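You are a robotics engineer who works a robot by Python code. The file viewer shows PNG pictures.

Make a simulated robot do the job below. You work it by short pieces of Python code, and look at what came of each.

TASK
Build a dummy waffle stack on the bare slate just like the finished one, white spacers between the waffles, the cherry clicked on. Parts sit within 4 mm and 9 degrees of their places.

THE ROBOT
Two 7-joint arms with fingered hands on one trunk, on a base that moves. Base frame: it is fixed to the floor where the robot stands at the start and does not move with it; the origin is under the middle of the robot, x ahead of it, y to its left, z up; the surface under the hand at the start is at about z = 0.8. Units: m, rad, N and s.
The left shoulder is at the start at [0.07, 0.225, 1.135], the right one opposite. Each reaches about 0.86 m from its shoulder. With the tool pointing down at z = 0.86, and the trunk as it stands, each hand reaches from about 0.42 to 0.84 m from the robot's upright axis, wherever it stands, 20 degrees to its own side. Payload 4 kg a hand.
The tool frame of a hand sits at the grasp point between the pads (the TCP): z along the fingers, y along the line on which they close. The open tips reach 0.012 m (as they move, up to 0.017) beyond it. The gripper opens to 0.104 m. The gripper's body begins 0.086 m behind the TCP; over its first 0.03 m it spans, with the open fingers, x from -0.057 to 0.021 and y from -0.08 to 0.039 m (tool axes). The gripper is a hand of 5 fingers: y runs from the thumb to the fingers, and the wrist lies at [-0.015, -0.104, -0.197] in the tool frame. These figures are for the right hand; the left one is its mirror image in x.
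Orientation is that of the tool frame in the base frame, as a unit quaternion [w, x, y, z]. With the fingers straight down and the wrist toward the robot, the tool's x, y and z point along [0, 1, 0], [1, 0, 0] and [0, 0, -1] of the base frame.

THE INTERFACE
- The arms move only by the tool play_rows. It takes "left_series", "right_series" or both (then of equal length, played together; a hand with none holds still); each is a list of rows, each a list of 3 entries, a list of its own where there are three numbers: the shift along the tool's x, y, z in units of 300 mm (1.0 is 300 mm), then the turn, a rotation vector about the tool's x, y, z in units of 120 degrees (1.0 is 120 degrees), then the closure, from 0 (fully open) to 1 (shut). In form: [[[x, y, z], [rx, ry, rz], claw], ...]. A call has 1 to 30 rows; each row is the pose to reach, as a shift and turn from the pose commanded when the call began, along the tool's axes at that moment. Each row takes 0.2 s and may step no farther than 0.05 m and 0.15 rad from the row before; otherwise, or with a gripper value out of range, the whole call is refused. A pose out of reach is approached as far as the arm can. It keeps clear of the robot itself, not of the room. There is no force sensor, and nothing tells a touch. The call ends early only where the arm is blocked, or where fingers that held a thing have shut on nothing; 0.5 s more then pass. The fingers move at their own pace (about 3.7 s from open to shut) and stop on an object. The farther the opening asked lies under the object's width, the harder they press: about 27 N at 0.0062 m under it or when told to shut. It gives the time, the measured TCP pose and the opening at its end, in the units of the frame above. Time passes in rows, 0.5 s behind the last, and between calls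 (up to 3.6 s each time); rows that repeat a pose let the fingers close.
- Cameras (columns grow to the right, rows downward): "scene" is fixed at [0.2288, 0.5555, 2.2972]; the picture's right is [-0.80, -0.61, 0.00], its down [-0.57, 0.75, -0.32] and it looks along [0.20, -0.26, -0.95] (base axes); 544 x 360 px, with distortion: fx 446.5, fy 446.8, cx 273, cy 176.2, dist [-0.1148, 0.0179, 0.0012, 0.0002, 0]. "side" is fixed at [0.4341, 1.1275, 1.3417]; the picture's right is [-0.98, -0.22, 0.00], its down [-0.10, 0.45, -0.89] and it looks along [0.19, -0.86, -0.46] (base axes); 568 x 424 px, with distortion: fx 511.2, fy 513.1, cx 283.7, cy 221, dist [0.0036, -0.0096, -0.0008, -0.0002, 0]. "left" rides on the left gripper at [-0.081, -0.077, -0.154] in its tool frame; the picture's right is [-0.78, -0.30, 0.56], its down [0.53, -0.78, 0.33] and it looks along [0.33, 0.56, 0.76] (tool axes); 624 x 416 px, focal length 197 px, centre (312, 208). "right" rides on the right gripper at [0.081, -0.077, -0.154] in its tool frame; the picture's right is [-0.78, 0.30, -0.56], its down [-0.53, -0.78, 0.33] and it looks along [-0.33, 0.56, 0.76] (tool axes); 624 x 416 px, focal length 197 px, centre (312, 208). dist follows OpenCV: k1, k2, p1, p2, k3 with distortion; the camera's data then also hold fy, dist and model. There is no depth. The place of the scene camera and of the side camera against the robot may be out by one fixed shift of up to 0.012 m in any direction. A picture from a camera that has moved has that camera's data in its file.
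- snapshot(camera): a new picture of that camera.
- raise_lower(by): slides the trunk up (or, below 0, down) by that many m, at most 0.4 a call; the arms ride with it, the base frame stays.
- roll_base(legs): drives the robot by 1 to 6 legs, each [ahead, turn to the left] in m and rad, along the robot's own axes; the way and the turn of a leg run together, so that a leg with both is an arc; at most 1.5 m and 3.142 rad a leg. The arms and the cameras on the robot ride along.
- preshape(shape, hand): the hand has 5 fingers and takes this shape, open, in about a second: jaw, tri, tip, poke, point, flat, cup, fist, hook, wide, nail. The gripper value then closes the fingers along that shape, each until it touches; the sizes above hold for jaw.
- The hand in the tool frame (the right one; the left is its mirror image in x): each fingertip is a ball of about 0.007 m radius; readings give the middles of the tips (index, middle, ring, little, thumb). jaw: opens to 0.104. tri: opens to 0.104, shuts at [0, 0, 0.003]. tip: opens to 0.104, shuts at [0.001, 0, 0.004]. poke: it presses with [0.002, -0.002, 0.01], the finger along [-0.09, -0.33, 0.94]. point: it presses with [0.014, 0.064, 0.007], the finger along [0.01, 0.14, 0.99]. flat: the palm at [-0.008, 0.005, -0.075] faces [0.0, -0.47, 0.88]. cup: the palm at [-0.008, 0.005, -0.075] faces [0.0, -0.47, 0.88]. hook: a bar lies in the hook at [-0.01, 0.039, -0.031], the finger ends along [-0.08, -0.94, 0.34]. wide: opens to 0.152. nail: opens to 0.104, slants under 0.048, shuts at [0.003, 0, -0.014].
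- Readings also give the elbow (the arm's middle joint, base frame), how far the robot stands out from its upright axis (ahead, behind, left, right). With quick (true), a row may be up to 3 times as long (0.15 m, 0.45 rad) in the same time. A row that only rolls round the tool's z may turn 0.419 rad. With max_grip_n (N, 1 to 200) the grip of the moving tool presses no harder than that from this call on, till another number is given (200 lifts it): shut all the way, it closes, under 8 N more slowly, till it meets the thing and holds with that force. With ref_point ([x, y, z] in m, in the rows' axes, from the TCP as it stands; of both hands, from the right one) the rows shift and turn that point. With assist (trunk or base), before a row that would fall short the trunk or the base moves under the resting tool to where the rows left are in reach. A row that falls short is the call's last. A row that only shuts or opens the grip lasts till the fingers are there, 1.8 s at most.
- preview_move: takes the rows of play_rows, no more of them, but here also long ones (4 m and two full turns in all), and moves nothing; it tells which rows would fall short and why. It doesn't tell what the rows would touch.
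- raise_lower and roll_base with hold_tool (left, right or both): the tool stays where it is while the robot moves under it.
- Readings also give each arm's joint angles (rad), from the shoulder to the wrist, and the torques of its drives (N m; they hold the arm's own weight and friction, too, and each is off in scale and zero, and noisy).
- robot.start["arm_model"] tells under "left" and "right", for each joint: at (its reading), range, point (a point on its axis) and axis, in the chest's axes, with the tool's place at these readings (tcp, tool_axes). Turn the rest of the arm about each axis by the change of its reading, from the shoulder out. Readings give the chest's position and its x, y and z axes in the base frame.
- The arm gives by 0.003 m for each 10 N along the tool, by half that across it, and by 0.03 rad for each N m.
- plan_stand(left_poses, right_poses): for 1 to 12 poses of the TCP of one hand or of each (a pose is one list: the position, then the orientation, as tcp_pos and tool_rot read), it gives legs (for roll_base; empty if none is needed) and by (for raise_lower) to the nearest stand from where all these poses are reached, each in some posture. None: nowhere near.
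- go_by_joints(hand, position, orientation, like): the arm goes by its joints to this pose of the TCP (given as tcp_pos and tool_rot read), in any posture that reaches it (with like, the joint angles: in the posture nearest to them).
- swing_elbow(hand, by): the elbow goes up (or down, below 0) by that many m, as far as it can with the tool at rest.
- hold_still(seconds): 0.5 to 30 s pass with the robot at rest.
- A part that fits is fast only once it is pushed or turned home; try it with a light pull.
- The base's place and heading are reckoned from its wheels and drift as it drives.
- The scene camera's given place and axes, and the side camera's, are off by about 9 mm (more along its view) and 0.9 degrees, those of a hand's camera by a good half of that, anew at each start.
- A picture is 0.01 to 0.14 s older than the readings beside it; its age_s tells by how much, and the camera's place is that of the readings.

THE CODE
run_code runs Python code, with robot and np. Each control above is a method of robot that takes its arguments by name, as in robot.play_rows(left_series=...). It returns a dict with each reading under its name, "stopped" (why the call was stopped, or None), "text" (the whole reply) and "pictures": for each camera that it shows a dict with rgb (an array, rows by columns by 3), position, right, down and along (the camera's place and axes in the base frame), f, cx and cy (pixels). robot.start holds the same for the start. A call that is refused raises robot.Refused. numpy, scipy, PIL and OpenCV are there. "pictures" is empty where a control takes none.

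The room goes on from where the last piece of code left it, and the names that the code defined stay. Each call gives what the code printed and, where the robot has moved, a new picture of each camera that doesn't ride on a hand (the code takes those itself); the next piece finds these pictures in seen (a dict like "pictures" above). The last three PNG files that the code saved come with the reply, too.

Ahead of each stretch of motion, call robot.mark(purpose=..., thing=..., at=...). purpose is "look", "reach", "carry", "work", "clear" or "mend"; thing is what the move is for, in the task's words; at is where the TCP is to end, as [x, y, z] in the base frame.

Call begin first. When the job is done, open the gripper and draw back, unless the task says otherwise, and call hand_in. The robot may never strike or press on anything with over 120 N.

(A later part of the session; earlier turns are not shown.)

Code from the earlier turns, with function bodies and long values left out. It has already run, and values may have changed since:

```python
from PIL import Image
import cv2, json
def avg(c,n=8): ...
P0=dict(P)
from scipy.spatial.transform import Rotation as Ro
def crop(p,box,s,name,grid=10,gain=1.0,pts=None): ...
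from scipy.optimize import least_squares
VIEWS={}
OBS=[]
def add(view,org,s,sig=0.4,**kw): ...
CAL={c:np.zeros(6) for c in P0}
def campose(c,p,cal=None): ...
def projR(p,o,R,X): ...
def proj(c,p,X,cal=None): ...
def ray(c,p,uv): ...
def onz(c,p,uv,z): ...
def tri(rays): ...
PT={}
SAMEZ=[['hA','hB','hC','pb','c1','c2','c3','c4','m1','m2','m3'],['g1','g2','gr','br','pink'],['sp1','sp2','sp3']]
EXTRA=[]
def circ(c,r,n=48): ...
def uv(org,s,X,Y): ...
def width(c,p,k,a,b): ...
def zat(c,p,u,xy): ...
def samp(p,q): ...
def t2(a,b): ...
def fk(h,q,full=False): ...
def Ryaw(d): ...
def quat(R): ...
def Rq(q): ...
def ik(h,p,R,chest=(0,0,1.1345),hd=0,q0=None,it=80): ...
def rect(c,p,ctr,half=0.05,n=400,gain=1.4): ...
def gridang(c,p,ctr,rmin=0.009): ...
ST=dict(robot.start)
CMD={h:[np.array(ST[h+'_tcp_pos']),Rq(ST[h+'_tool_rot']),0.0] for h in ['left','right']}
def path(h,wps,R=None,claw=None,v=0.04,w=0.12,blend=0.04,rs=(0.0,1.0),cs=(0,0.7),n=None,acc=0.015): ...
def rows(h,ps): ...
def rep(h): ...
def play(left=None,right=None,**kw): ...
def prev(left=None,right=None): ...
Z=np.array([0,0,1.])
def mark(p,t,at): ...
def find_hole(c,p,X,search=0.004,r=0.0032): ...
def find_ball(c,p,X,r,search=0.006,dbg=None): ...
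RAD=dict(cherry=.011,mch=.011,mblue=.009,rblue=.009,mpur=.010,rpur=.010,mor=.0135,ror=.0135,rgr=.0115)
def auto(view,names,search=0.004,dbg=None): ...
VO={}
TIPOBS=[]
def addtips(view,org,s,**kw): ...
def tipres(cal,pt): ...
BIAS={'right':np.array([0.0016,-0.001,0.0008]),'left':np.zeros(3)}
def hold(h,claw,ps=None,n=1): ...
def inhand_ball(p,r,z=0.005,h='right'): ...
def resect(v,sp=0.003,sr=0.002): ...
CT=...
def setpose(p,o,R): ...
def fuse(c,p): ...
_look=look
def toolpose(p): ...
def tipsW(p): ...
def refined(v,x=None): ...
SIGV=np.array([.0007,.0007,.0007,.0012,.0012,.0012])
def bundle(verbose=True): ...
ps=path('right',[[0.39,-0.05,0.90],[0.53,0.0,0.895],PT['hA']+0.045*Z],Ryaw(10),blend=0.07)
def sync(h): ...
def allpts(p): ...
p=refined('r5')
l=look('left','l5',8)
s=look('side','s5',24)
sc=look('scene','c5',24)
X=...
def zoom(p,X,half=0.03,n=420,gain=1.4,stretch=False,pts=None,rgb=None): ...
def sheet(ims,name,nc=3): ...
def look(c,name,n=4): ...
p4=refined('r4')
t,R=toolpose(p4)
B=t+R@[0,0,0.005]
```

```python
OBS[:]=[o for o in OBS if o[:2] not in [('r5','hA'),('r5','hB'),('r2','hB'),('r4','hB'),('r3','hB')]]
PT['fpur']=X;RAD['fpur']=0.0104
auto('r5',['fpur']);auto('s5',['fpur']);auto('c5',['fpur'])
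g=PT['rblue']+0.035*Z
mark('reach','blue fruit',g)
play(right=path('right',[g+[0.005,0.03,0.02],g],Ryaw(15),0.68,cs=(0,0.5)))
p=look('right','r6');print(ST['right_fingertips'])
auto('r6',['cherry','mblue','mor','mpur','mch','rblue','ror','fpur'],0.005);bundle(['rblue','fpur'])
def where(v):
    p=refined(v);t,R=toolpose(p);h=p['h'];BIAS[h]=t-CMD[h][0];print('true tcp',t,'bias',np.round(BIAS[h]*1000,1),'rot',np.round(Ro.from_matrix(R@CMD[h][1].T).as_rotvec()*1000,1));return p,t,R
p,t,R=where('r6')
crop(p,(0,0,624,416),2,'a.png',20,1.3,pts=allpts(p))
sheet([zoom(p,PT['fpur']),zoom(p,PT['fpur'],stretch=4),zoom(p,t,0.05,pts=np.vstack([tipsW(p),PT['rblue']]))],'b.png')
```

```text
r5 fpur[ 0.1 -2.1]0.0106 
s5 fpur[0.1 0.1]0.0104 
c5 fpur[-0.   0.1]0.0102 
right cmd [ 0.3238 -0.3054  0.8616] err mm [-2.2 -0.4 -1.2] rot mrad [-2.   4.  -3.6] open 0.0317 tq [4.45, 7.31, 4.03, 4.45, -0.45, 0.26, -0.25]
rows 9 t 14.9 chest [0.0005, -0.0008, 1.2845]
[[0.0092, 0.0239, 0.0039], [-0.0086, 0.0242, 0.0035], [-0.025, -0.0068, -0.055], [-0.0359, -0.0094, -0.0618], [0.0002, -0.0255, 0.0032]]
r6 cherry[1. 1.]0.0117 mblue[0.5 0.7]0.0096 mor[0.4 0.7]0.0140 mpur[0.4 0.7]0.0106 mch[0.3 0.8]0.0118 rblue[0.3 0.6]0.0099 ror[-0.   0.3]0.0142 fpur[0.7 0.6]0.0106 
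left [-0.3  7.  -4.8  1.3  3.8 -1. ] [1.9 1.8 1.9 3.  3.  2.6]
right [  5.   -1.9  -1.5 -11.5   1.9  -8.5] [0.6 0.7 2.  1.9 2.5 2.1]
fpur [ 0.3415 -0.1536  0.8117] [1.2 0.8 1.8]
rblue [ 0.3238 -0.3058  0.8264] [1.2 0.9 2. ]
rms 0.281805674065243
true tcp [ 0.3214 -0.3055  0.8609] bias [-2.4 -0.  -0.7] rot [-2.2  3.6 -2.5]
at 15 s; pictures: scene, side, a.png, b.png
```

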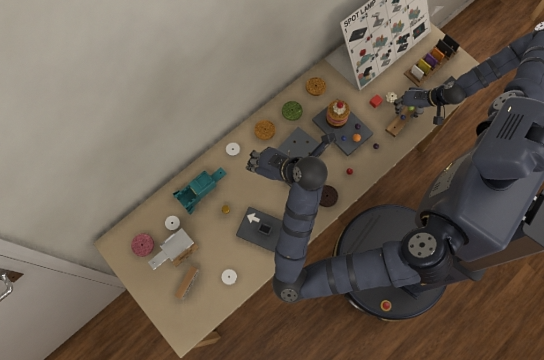

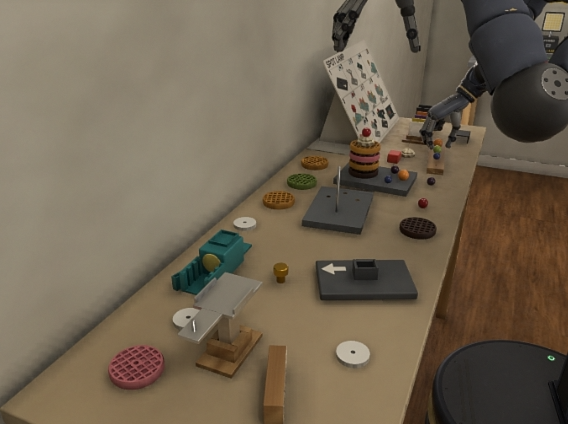

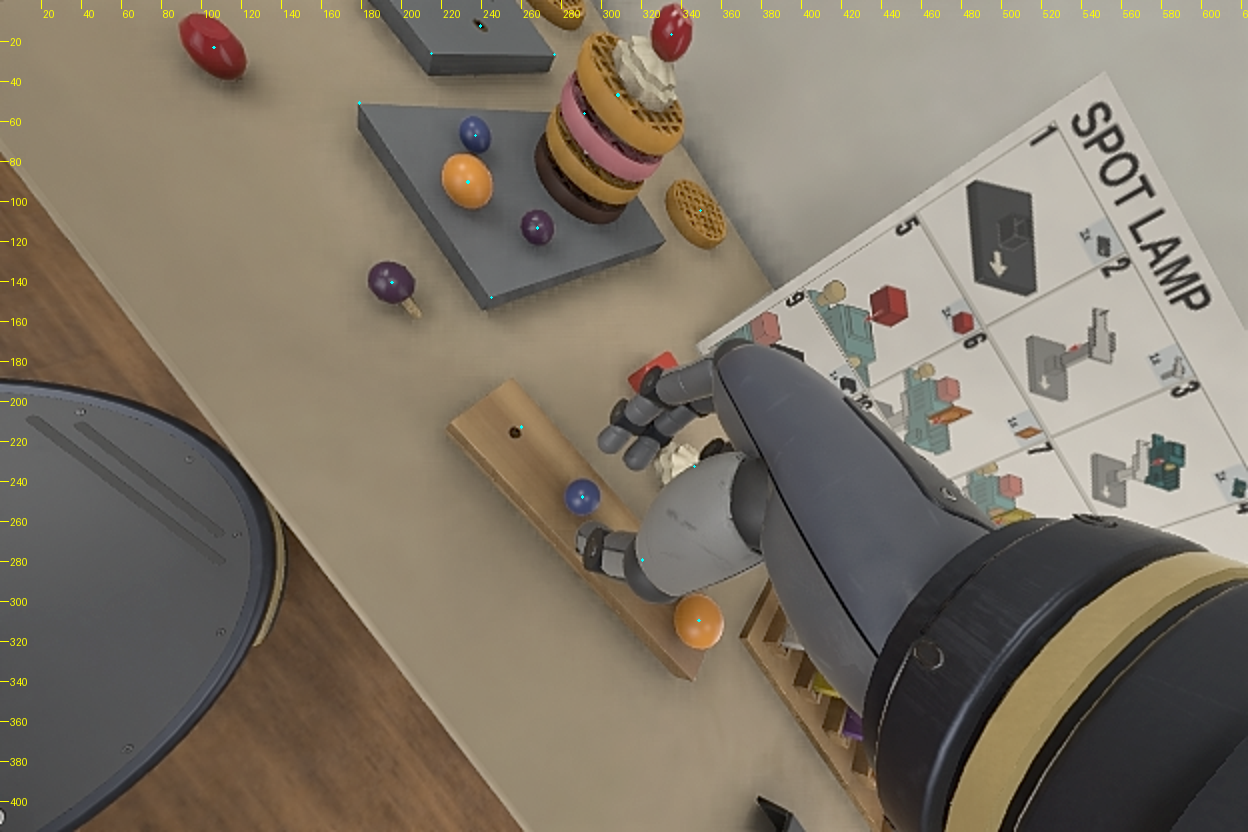

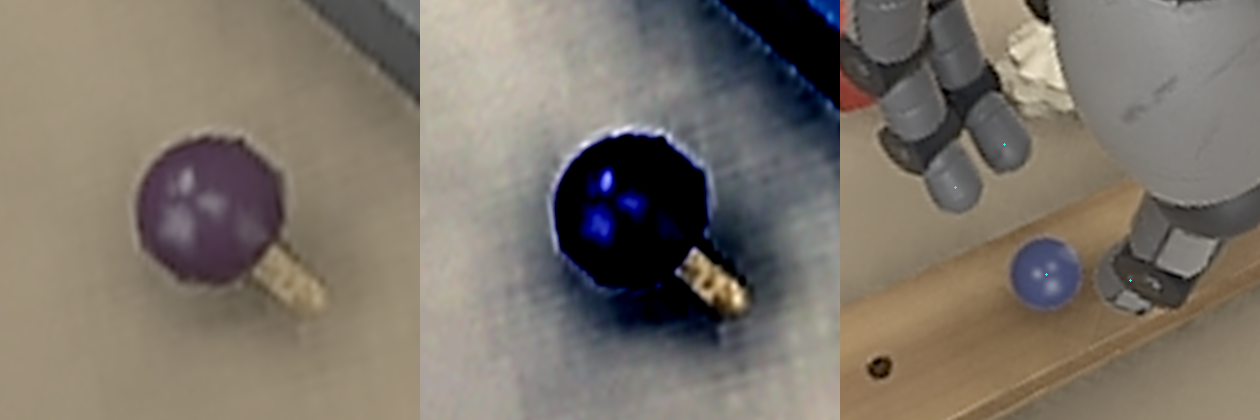

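```python
def unzoom(p,X,px,half=0.03,n=420):
    c=p['h'];o,Rc=campose(c,p);d=np.array(X)-o;d/=np.linalg.norm(d)
    e1=np.cross(d,Z);e1/=np.linalg.norm(e1);e2=np.cross(d,e1)
    Y=np.array(X)+(px[0]%n/(n-1)*2-1)*half*e1+(px[1]%n/(n-1)*2-1)*half*e2;return proj(c,p,Y)[0]
PEG=onz('right',p,unzoom(p,PT['fpur'],(323,305)),0.8033);d=PEG-PT['fpur'];print(PEG,d,np.linalg.norm(d),np.degrees(np.arctan2(d[1],d[0])),np.degrees(np.arcsin(d[2]/np.linalg.norm(d))))
g=PT['rblue']-CMD['right'][1]@[0,0.0013,0.0024]-BIAS['right']
mark('reach','blue fruit',g)
play(right=hold('right',1.0,path('right',[g],claw=0.73,acc=0.008)),max_grip_n=4)
p=look('right','r7');print(ST['right_fingertips'])
auto('r7',['mblue','mor','mpur','ror','fpur'],0.005);bundle(False)
p,t,R=where('r7');print('ball in tool',R.T@(PT['rblue']-t))
def inhand_ball(p,r,z=0.003):
    t,R=toolpose(p);u,X,rr=find_ball(p['h'],p,t+R@[0,0.001,z],r,0.004);return u,R.T@(X-t),rr
print(inhand_ball(p,0.0095))
s=look('side','s7',8)
sheet([zoom(p,t,0.035,600,pts=np.vstack([tipsW(p),PT['rblue']])),zoom(s,t,0.035,600,pts=np.vstack([tipsW(p),PT['rblue']]))],'b.png',2)
```

```text
[ 0.3437 -0.173   0.8033] [ 0.0022 -0.0195 -0.0084] 0.021295635104916548 -83.68049097847829 -23.13081984527213
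right cmd [ 0.325  -0.3061  0.8295] err mm [-1.8 -0.6  0.4] rot mrad [ 2.  -4.  -0.8] open 0.0128 tq [4.3, 7.81, 3.57, 4.48, -0.37, 0.29, -0.23]
rows 5 t 17.6 chest [0.0005, -0.0007, 1.2845]
[[0.0086, 0.0132, 0.0041], [-0.0074, 0.0133, 0.0035], [-0.0249, -0.0069, -0.0593], [-0.0362, -0.0085, -0.0649], [-0.0002, -0.015, 0.0033]]
r7 mblue[ 0.6 -0.4]0.0096 mor[ 0.7 -0.2]0.0140 mpur[ 0.6 -0.1]0.0106 ror[ 0.3 -0.2]0.0141 fpur[ 1.1 -0.2]0.0107 
true tcp [ 0.3226 -0.3061  0.83  ] bias [-2.3 -0.   0.6] rot [ 2.5 -2.5 -1.7]
ball in tool [-0.0001  0.0013  0.0036]
(array([305.7296, 244.215 ]), array([-0.0009,  0.0008,  0.0027]), np.float64(0.009816666666666666))
at 18 s; pictures: scene, side, b.png
```

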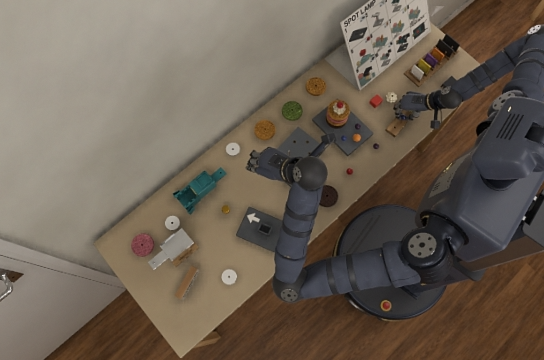

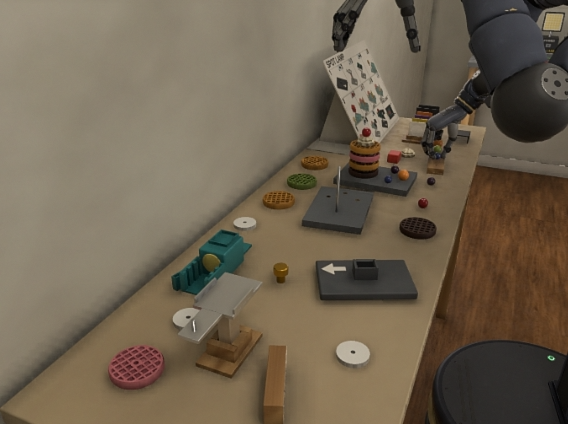

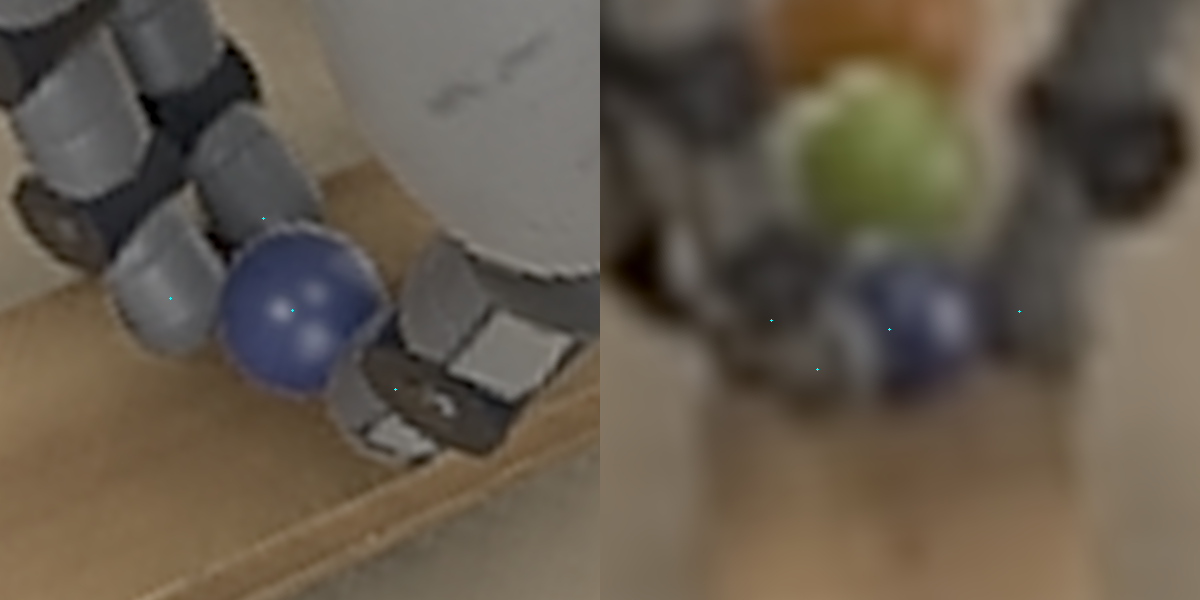

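```python
mark('carry','blue fruit',PT['hC']+0.012*Z)
play(right=path('right',[CMD['right'][0]+0.008*Z],n=5))
p=look('right','r8');print(ST['right_fingertips']);print(inhand_ball(p,0.0095))
auto('r8',['mblue','mor','mpur','ror','fpur'],0.005);bundle(False)
p,t,R=where('r8')
s=look('side','s8',8)
sheet([zoom(p,t,0.035,600,pts=tipsW(p)),zoom(s,t,0.035,600,pts=tipsW(p))],'b.png',2)
```

```text
right cmd [ 0.325  -0.3061  0.8375] err mm [-1.9 -2.7  1.3] rot mrad [ 2.  -4.  -0.8] open 0.0127 tq [4.48, 7.3, 4.06, 3.99, -0.65, 0.18, -0.16]
rows 5 t 19.1 chest [0.0005, -0.0008, 1.2845]
[[0.0086, 0.0132, 0.0041], [-0.0074, 0.0133, 0.0035], [-0.0252, -0.0062, -0.0599], [-0.0357, -0.0064, -0.0655], [-0.0002, -0.015, 0.0033]]
(array([304.6161, 244.2151]), array([-0.    ,  0.0004,  0.0033]), np.float64(0.0095))
r8 mblue[ 0.  -0.5]0.0096 mor[0.1 0. ]0.0142 mpur[ 0.2 -0.1]0.0107 ror[0.7 1.1]0.0142 fpur[-0.2  0.1]0.0107 
true tcp [ 0.3239 -0.3074  0.8381] bias [-1.1 -1.3  0.6] rot [ 2.8 -2.9 -1.1]
at 19 s; pictures: scene, side, b.png
```

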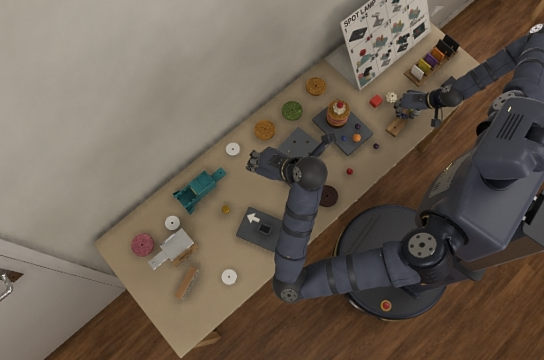

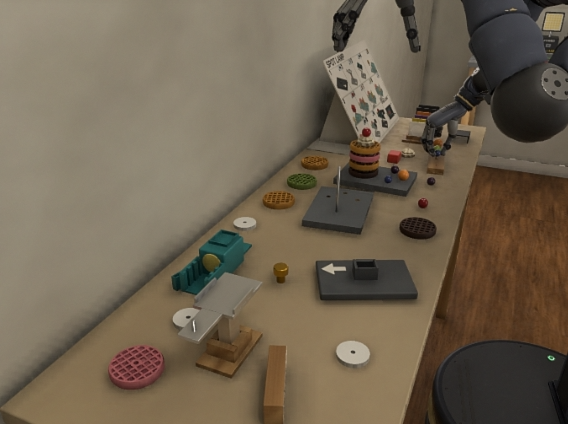

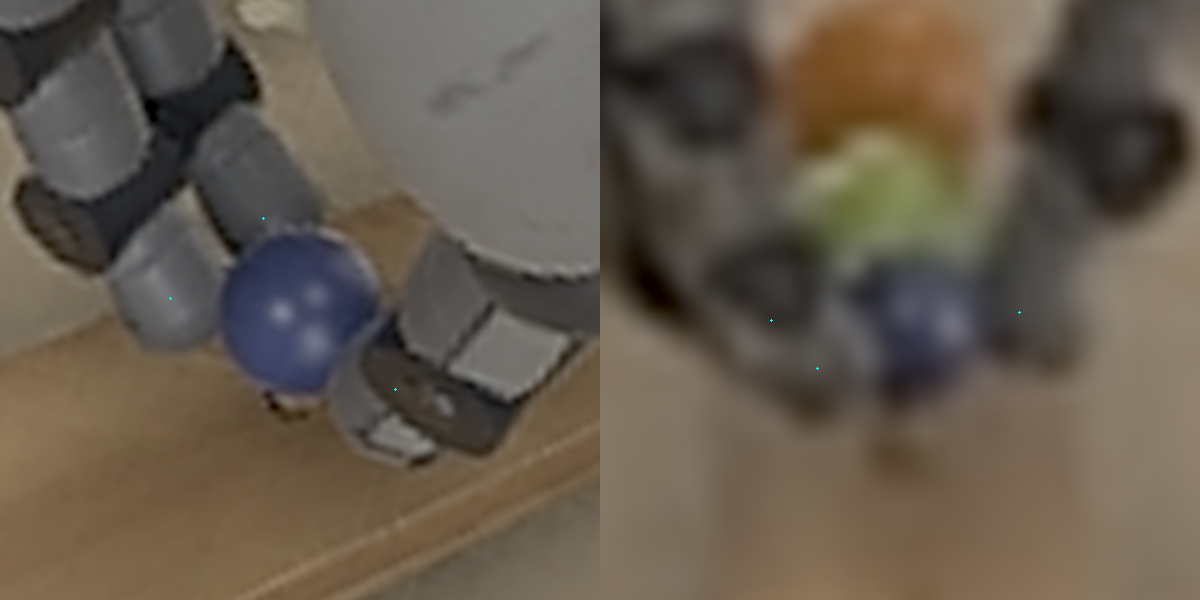

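```python
c=CMD['right'][0]
ps=path('right',[[c[0],c[1],0.885],[0.39,-0.06,0.892],[*(PT['hC'][:2]+[-0.015,-0.005]),0.885],PT['hC']+0.033*Z],Ryaw(10),blend=0.05,acc=0.01,v=0.038)
play(right=ps)
p=look('right','r9');s=look('side','s9',12);print(ST['right_fingertips']);print(inhand_ball(p,0.0095))
crop(p,(0,0,624,416),2,'a.png',20,1.3,pts=allpts(p))
t,R=toolpose(p)
sheet([zoom(p,t-0.015*Z,0.035,600,pts=np.vstack([tipsW(p),PT['hC']])),zoom(s,t-0.015*Z,0.035,600,pts=np.vstack([tipsW(p),PT['hC']]))],'b.png',2)
sheet([zoom(p,PT[k],0.012,400,pts=PT[k]) for k in ['hA','hB','hC','pt','pb','g1']],'c.png')
```

```text
right cmd [0.5151 0.0191 0.8527] err mm [-2.7 -3.3 -0.5] rot mrad [ 5.6  0.5 -3.2] open 0.0115 tq [13.16, -2.92, 5.61, 5.15, -0.87, 0.53, -0.14]
rows 15 t 22.5 chest [0.0004, -0.0004, 1.2857]
[[0.0095, 0.0118, 0.0048], [-0.0074, 0.0133, 0.0035], [-0.0247, -0.0048, -0.0611], [-0.0365, -0.0071, -0.067], [-0.0002, -0.015, 0.0033]]
(array([304.4423, 244.6922]), array([-0.0001, -0.    ,  0.0034]), np.float64(0.009626666666666667))
at 23 s; pictures: scene, side, a.png, b.png, c.png
```

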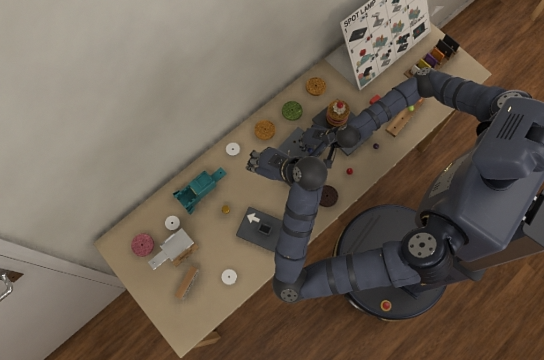

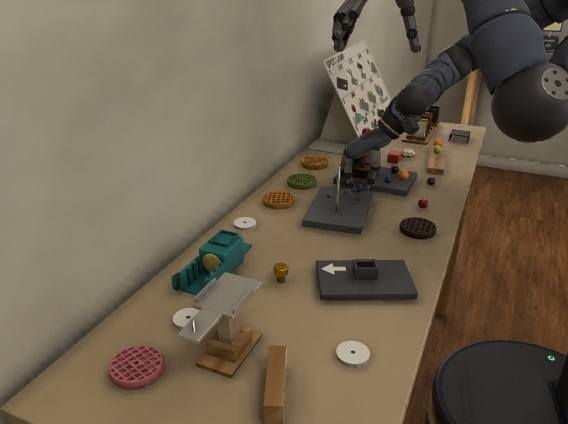

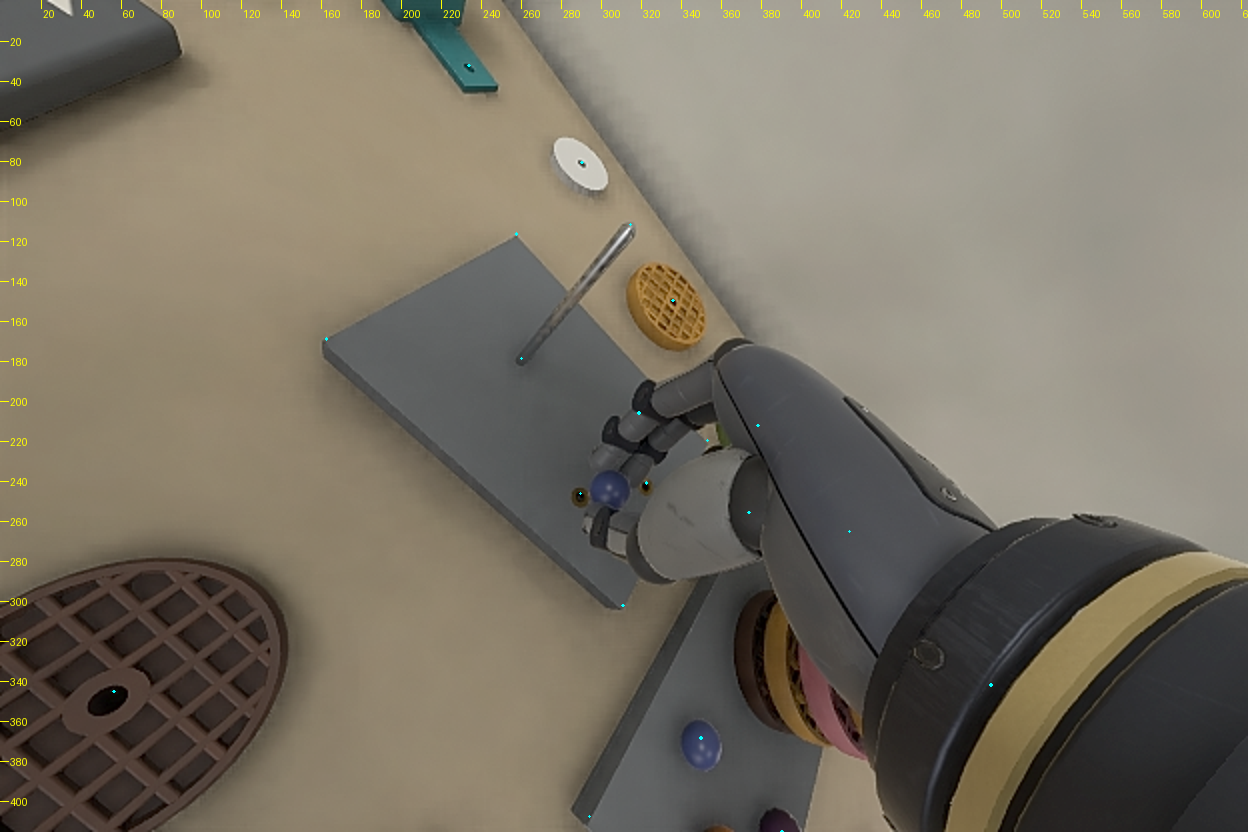

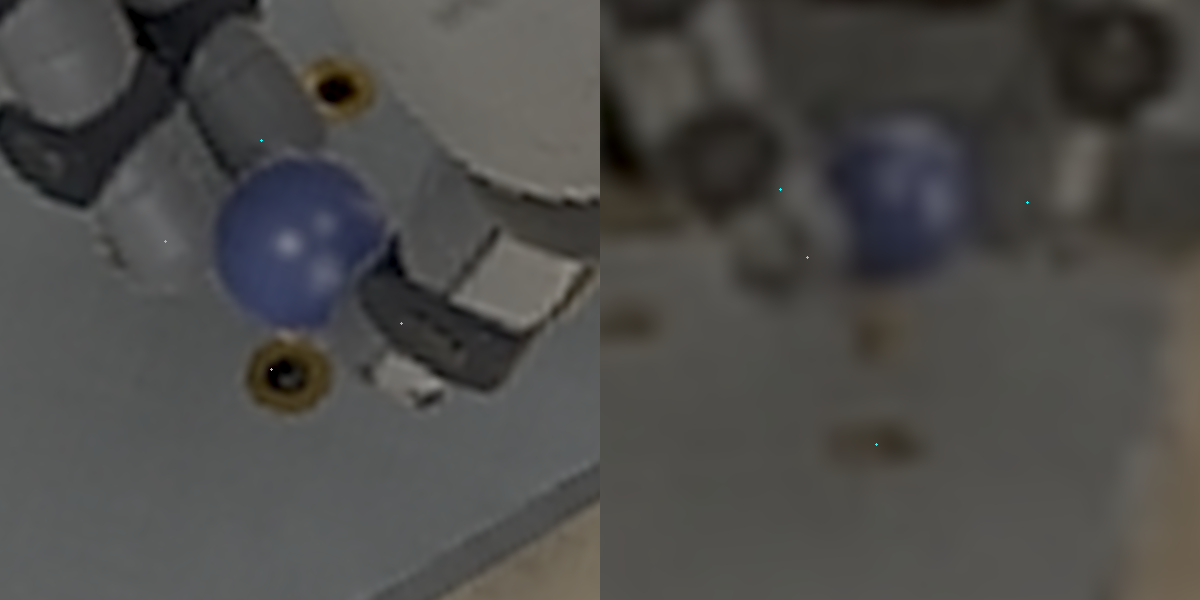

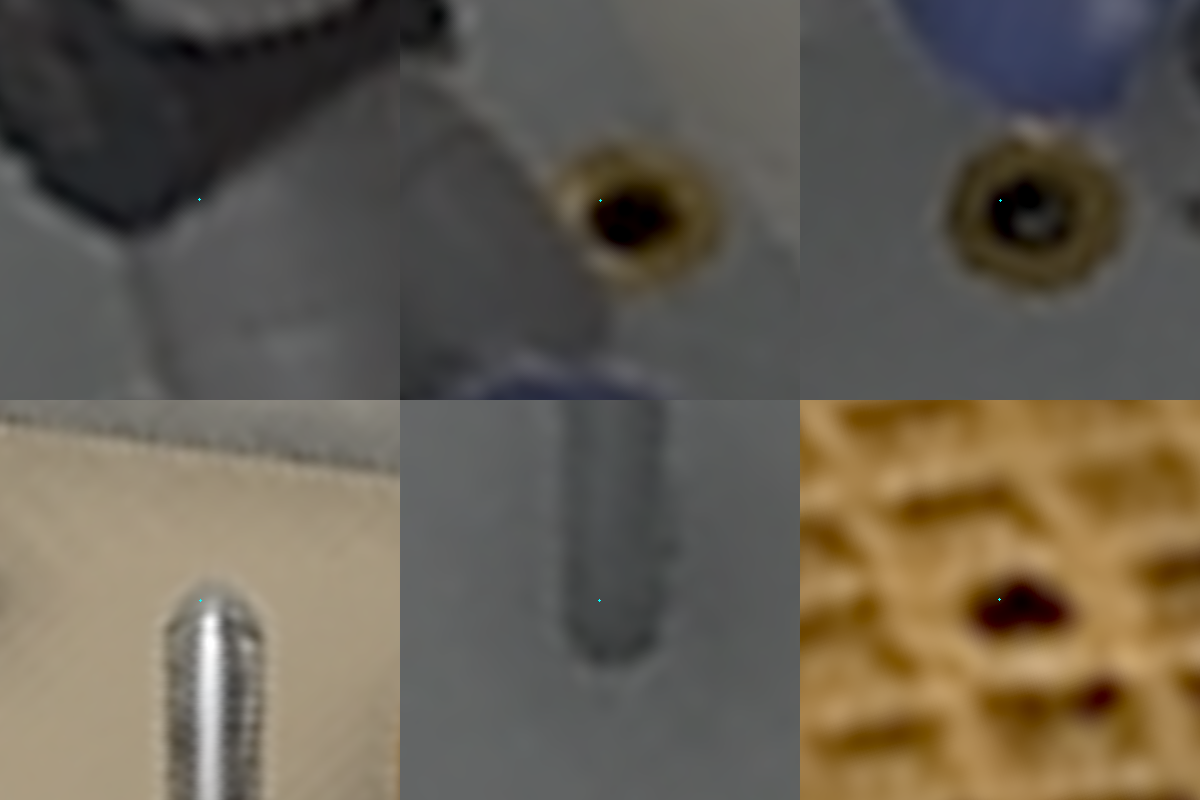

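```python
def addz(view,k,px,half,n,X=None,sig=0.35):
    p=VIEWS[view][1];OBS[:]=[o for o in OBS if o[:2]!=(view,k)];OBS.append((view,k,unzoom(p,PT[k] if X is None else X,px,half,n),sig))
X0=t-0.015*Z
ut=unzoom(p,X0,(287,327),0.035,600);us=unzoom(s,X0,(878,362),0.035,600);ub=inhand_ball(p,0.0095)[0];usb=unzoom(s,X0,(895,198),0.035,600)
addz('r9','hB',(637,217),0.012,400);addz('r9','hC',(1036,215),0.012,400);addz('r9','pt',(214,597),0.012,400);addz('r9','pb',(612,622),0.012,400);addz('r9','g1',(1021,608),0.012,400)
auto('r9',['br','sp1','mblue']);bundle(['hC','pt','pb','br'])
p,t,R=where('r9')
tip=tri([ray('right',p,ut),ray('side',s,us)]);ball=tri([ray('right',p,ub),ray('side',s,usb)])
print('tip',tip,'ball',ball,'peg',tip-ball,'ball in tool',R.T@(ball-t),'tip-hole',tip-PT['hC'])
```

```text
r9 br[-3.   4.5]1.0000 sp1[-0.   0.6]0.9338 mblue[0.3 3.1]0.0098 
left [ 0.4  7.5 -5.5 -0.   3.9 -2.1] [1.8 1.7 1.9 2.7 2.8 2.3]
right [  5.   -1.9  -1.8 -11.3   1.2 -10.6] [0.5 0.6 2.  1.5 1.8 1.6]
br [0.3748 0.1061 0.8155] [1.2 0.9 1.8]
hC [0.514  0.0189 0.82  ] [1.2 0.8 1.7]
pb [0.5541 0.0911 0.82  ] [1.3 0.9 1.7]
pt [0.5541 0.0911 0.9291] [1.3 0.9 1.7]
rms 0.2874476215983967
true tcp [0.5136 0.0173 0.852 ] bias [-1.5 -1.8 -0.7] rot [ 5.2  0.3 -3.6]
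tip [0.5142 0.0186 0.8307] ball [0.512  0.0184 0.8514] peg [ 0.0022  0.0002 -0.0207] ball in tool [ 0.0013 -0.0014  0.0006] tip-hole [ 0.0002 -0.0003  0.0106]
at 23 s; pictures: none, as the robot has not moved
```

```python
play(right=path('right',[CMD['right'][0]+[-0.0002,0.0003,-0.0128]],acc=0.005))
p=look('right','r10');s=look('side','s10',12);print(ST['right_fingertips']);print(inhand_ball(p,0.0095))
auto('r10',['br','sp1','mblue','g1']);bundle(False);p,t,R=where('r10')
X0=PT['hC']+0.01*Z
sheet([zoom(p,X0,0.03,600,pts=PT['hC']),zoom(s,X0,0.03,600,pts=PT['hC'])],'b.png',2)
```

```text
right cmd [0.5149 0.0194 0.8399] err mm [-1.6 -0.3  1.2] rot mrad [ 4.3 -1.  -3.2] open 0.0115 tq [13.18, -3.62, 5.67, 4.61, -0.87, 0.43, -0.17]
rows 3 t 23.6 chest [0.0004, -0.0006, 1.2857]
[[0.0095, 0.0118, 0.0048], [-0.0074, 0.0133, 0.0035], [-0.0247, -0.0048, -0.0611], [-0.0365, -0.0071, -0.067], [-0.0002, -0.015, 0.0033]]
(array([304.4336, 244.6982]), array([-0.0001, -0.    ,  0.0034]), np.float64(0.0095))
r10 br[-4.3  1.2]1.0000 sp1[-0.8 -0.9]0.7478 mblue[-0.7  0.8]0.0095 g1[-0.3 -0.8]0.9437 
true tcp [0.5136 0.0181 0.8408] bias [-1.3 -1.3  0.9] rot [ 3.9 -0.4 -3.7]
at 24 s; pictures: scene, side, b.png
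```

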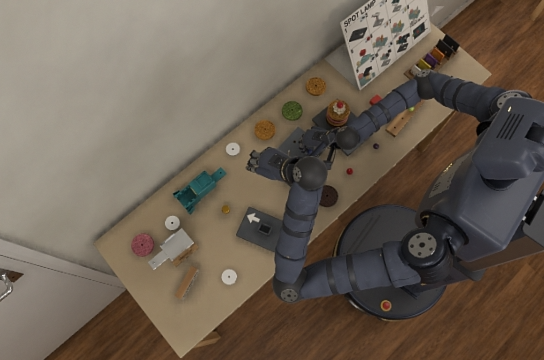

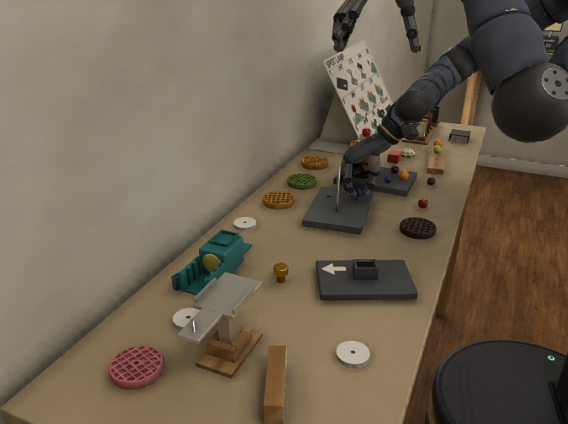

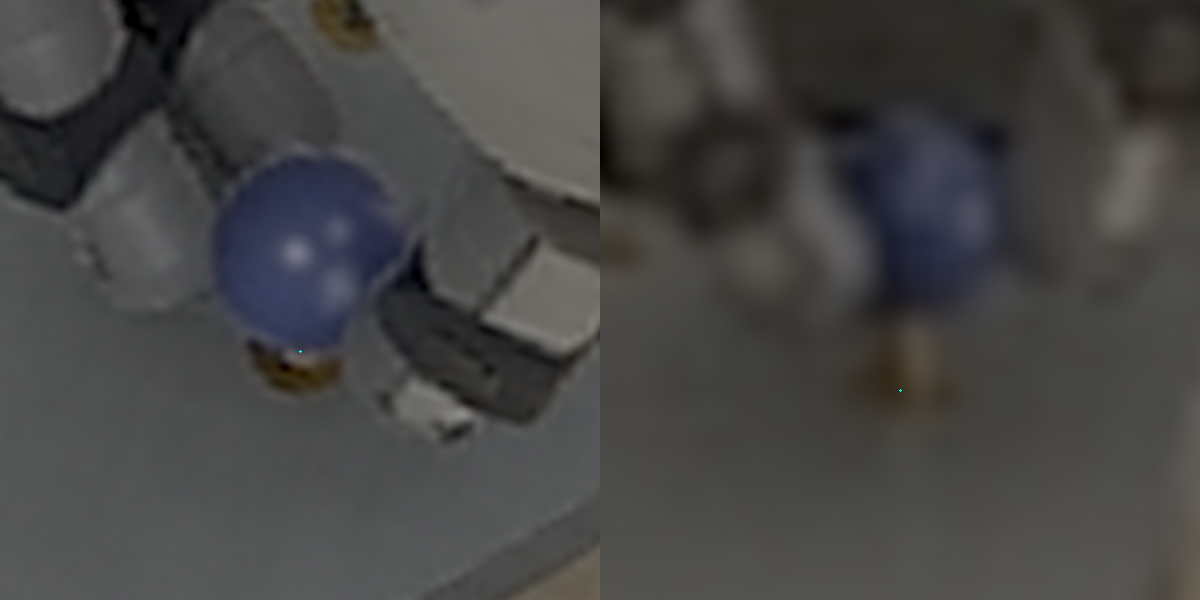

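```python
play(right=path('right',[CMD['right'][0]+[0.0012,0,-0.0098]],n=3,acc=0.003))
p=look('right','r11');s=look('side','s11',12);print(ST['right_fingertips']);print(inhand_ball(p,0.0095))
auto('r11',['br','sp1','mblue','g1']);bundle(False);p,t,R=where('r11')
X0=PT['hC']+0.0086*Z
sheet([zoom(p,X0,0.03,600,pts=X0),zoom(s,X0,0.03,600,pts=X0)],'b.png',2)
```

```text
right cmd [0.5161 0.0194 0.8301] err mm [-1.2 -0.  -0. ] rot mrad [ 4.3 -1.  -3.2] open 0.0114 tq [13.44, -3.88, 5.74, 4.61, -0.9, 0.48, -0.18]
rows 3 t 24.4 chest [0.0015, 0.0007, 1.2868]
[[0.0095, 0.0118, 0.0048], [-0.0074, 0.0133, 0.0035], [-0.0247, -0.0048, -0.0611], [-0.0365, -0.0071, -0.067], [0.0002, -0.0164, 0.0023]]
(array([305.1939, 243.8766]), array([-0.0003,  0.0009,  0.0029]), np.float64(0.009183333333333333))
r11 br[-0.2  1. ]1.0000 sp1[-0.2  0.6]0.9791 mblue[-0.7  0.6]0.0095 g1[-0.3  0.3]0.8535 
true tcp [0.5148 0.0192 0.8312] bias [-1.3 -0.2  1.1] rot [ 4.3 -0.5 -3.9]
at 24 s; pictures: scene, side, b.png
```

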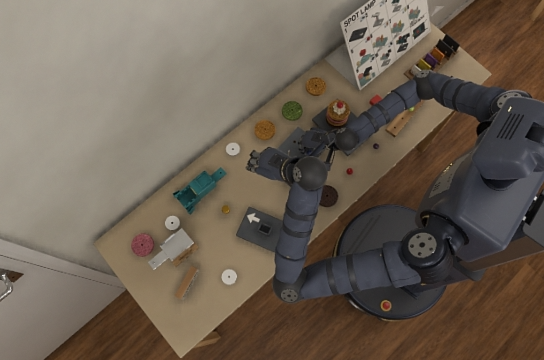

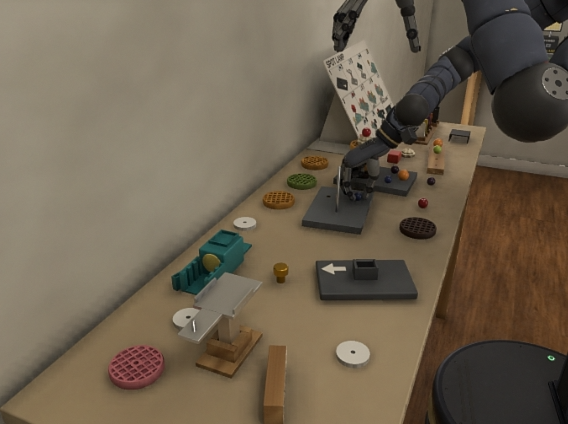

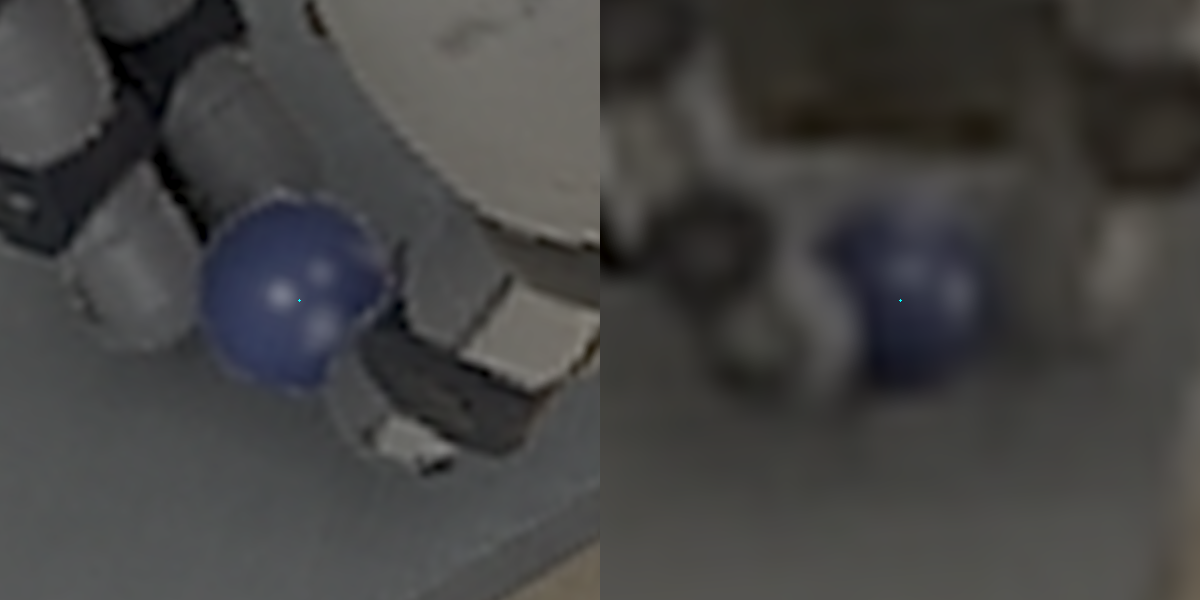

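```python
c=CMD['right'][0]
mark('clear','blue fruit',c+0.04*Z)
def seq(h,*fs):
    keep=list(CMD[h]);ps=[]
    for f in fs:
        ps+=f();CMD[h]=list(ps[-1])
    CMD[h]=keep;return ps
play(right=seq('right',lambda:hold('right',0.72),lambda:path('right',[c+[-0.003,0,0.045]])))
p=look('right','r12');s=look('side','s12',12)
PT['blue']=PT['hC']+0.0086*Z;RAD['blue']=0.0095
auto('r12',['br','sp1','mblue','g1','blue','mor']);auto('s12',['blue'])
g=PT['ror']+0.04*Z
mark('reach','orange fruit',g)
play(right=path('right',[[0.385,-0.055,0.89],g+[0.003,0.03,0.02],g],Ryaw(15),0.6))
p=look('right','r13');print(ST['right_fingertips'])
auto('r13',['mblue','mor','mpur','rgr','ror','fpur','cream'],0.005);bundle(['blue','mblue','hC','ror','cream'])
p,t,R=where('r13')
crop(p,(0,0,624,416),2,'a.png',20,1.3,pts=allpts(p))
sheet([zoom(refined('r12'),PT['blue']),zoom(s,PT['blue']),zoom(p,t,0.05,pts=np.vstack([tipsW(p),PT['ror']])),zoom(p,PT['cream']-0.01*Z,0.035),rect('right',p,PT['cream']-0.014*Z,0.035,420),zoom(s,PT['cream']-0.01*Z,0.035)],'b.png')
```

```text
right cmd [0.5131 0.0194 0.8751] err mm [-1.  -2.4  1.6] rot mrad [ 4.4 -1.  -6. ] open 0.027 tq [14.22, -3.67, 6.03, 4.86, -0.7, 0.35, -0.23]
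rows 4 t 26.5 chest [0.0017, 0.0008, 1.2868]
r12 br[-0.2  1.1]1.0000 sp1[0.1 0.7]0.9091 mblue[0.4 0.9]0.0094 g1[0.2 0.5]0.9903 blue[ 0.4 -0.1]0.0092 
s12 blue[-0.1  0.1]0.0098 
right cmd [ 0.3178 -0.4057  0.8722] err mm [-3.1 -0.1 -1. ] rot mrad [ 0.7 -5.6 -0.8] open 0.0386 tq [2.8, 8.44, 4.55, 3.02, -0.2, 0.17, -0.23]
rows 15 t 29.9 chest [0.0016, 0.0004, 1.2866]
[[0.0092, 0.0279, 0.0039], [-0.0079, 0.0274, 0.0036], [-0.0252, -0.0073, -0.0553], [-0.0366, -0.0075, -0.0624], [-0.0002, -0.0277, 0.0041]]
r13 mblue[1.7 1.9]0.0082 mor[0.3 0.2]0.0140 mpur[ 0.1 -0.1]0.0106 rgr[-0.3 -0.1]0.0120 ror[-0.4 -0.5]0.0142 fpur[ 0.2 -0.2]0.0107 cream[-0.1  0.1]0.8561 
left [ 0.5  7.9 -5.8 -1.4  3.6 -3.2] [1.8 1.6 1.8 2.6 2.7 2.1]
right [  5.3  -1.8  -1.7 -10.7  -0.5 -11.8] [0.5 0.6 2.  1.3 1.6 1.2]
blue [0.5141 0.0194 0.8286] [1.2 1.  2. ]
cream [ 0.4033 -0.3596  0.8229] [1.2 0.9 1.9]
hC [0.5134 0.0191 0.8199] [1.1 0.8 1.7]
mblue [ 0.4494 -0.1012  0.8287] [1.  0.7 1.7]
ror [ 0.3177 -0.4051  0.8326] [1.1 0.9 1.8]
rms 0.37230629967929707
big ('r13', 'mblue') [-1.0708 -1.1253]
true tcp [ 0.3151 -0.4057  0.8714] bias [-2.8  0.  -0.8] rot [ 0.8 -5.3  0.6]
at 30 s; pictures: scene, side, a.png, b.png
```

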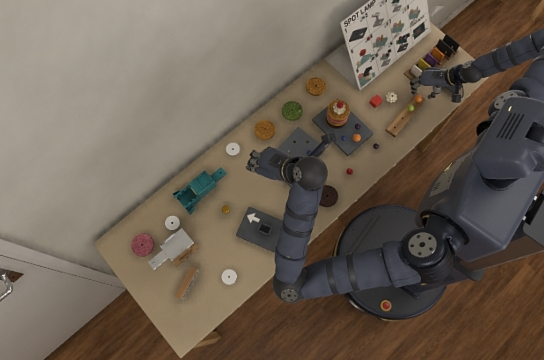

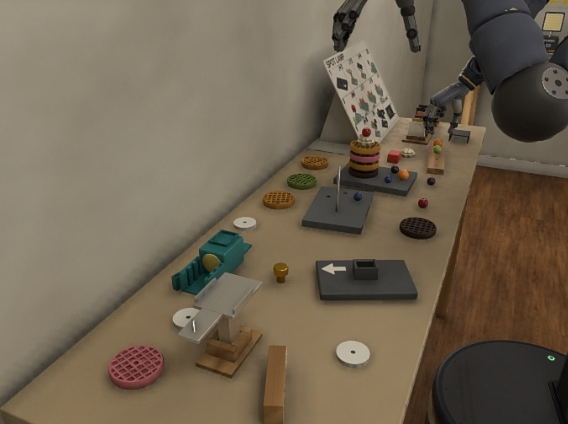

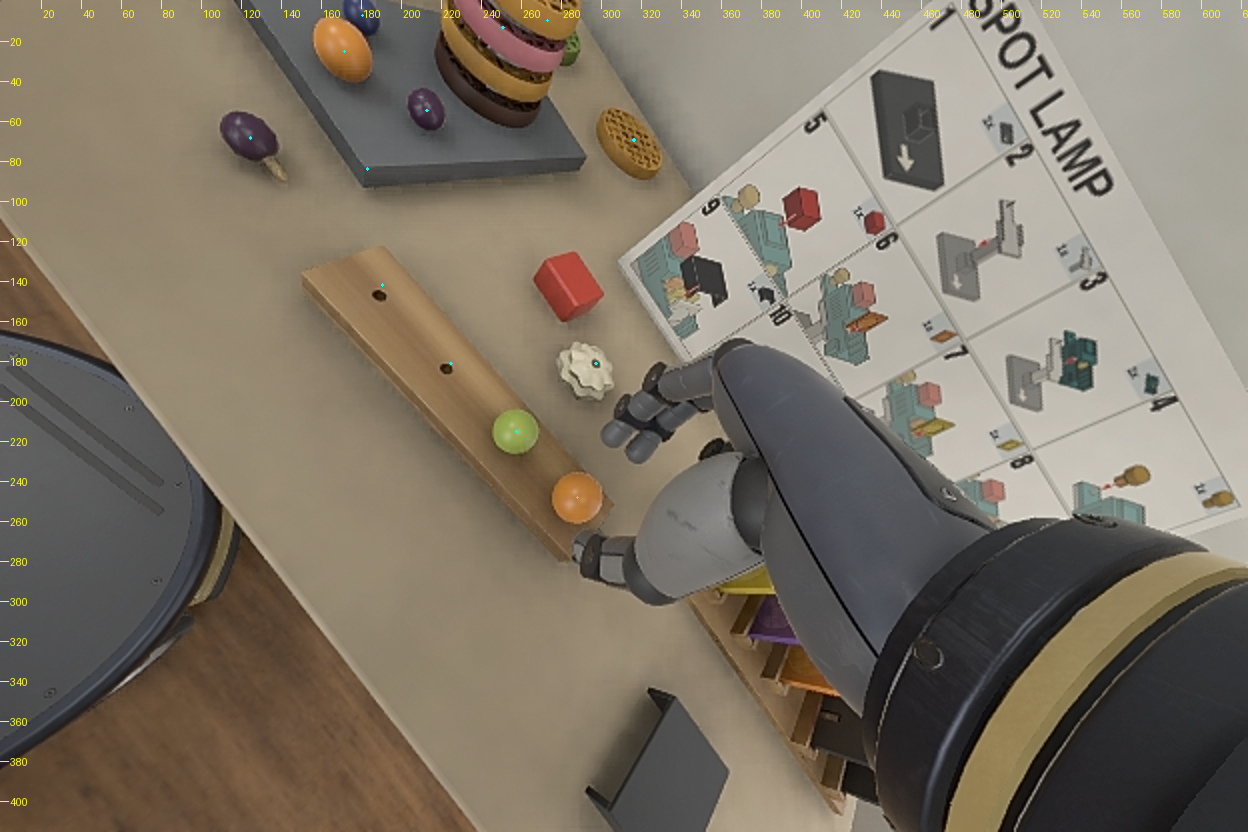

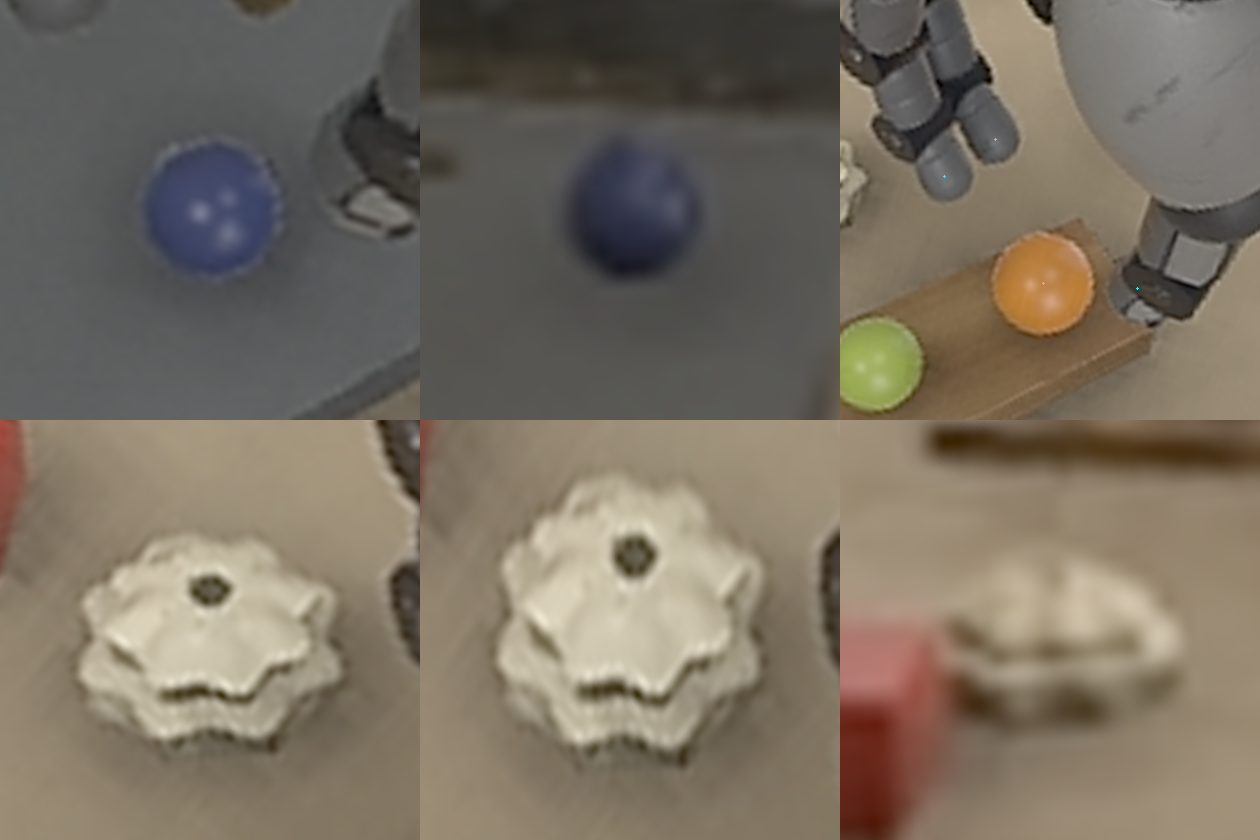

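```python
OBS[:]=[o for o in OBS if o[:2] not in [('r13','mblue')]];bundle(False);p,t,R=where('r13')
g=PT['ror']-CMD['right'][1]@[0,0.0003,0.002]-BIAS['right']
mark('reach','orange fruit',g)
play(right=hold('right',1.0,path('right',[g],claw=0.64,acc=0.008)),max_grip_n=4)
p=look('right','r14');print(ST['right_fingertips'])
auto('r14',['mpur','rgr','fpur','cream'],0.005);bundle(False)
p,t,R=where('r14');print('ball in tool',R.T@(PT['ror']-t));print(inhand_ball(p,0.014))
s=look('side','s14',8)
sheet([zoom(p,t,0.035,600,pts=np.vstack([tipsW(p),PT['ror']])),zoom(s,t,0.035,600,pts=np.vstack([tipsW(p),PT['ror']]))],'b.png',2)
```

```text
true tcp [ 0.3151 -0.4057  0.8713] bias [-2.8 -0.1 -0.9] rot [ 0.5 -4.9 -0.2]
right cmd [ 0.3202 -0.4052  0.8355] err mm [-3.3 -2.5  0.2] rot mrad [ 0.7 -5.6 -0.8] open 0.0195 tq [3.63, 8.15, 4.01, 2.59, -0.33, 0.12, -0.16]
rows 5 t 32.3 chest [0.0016, 0.0004, 1.2866]
[[0.0089, 0.0173, 0.004], [-0.0098, 0.0166, 0.0041], [-0.0255, -0.0075, -0.0593], [-0.0363, -0.0079, -0.0649], [0.0004, -0.018, 0.0032]]
r14 mpur[-0.   0.4]0.0107 rgr[-0.5  1.1]0.0120 fpur[-0.2  0.5]0.0109 cream[-0.3  0.8]1.0000 
true tcp [ 0.3174 -0.4072  0.8356] bias [-2.8 -2.   0.1] rot [ 0.  -5.8 -0.7]
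ball in tool [0.0018 0.0007 0.0032]
(array([302.9761, 243.4025]), array([0.0016, 0.0006, 0.004 ]), np.float64(0.014186666666666667))
at 32 s; pictures: scene, side, b.png
```

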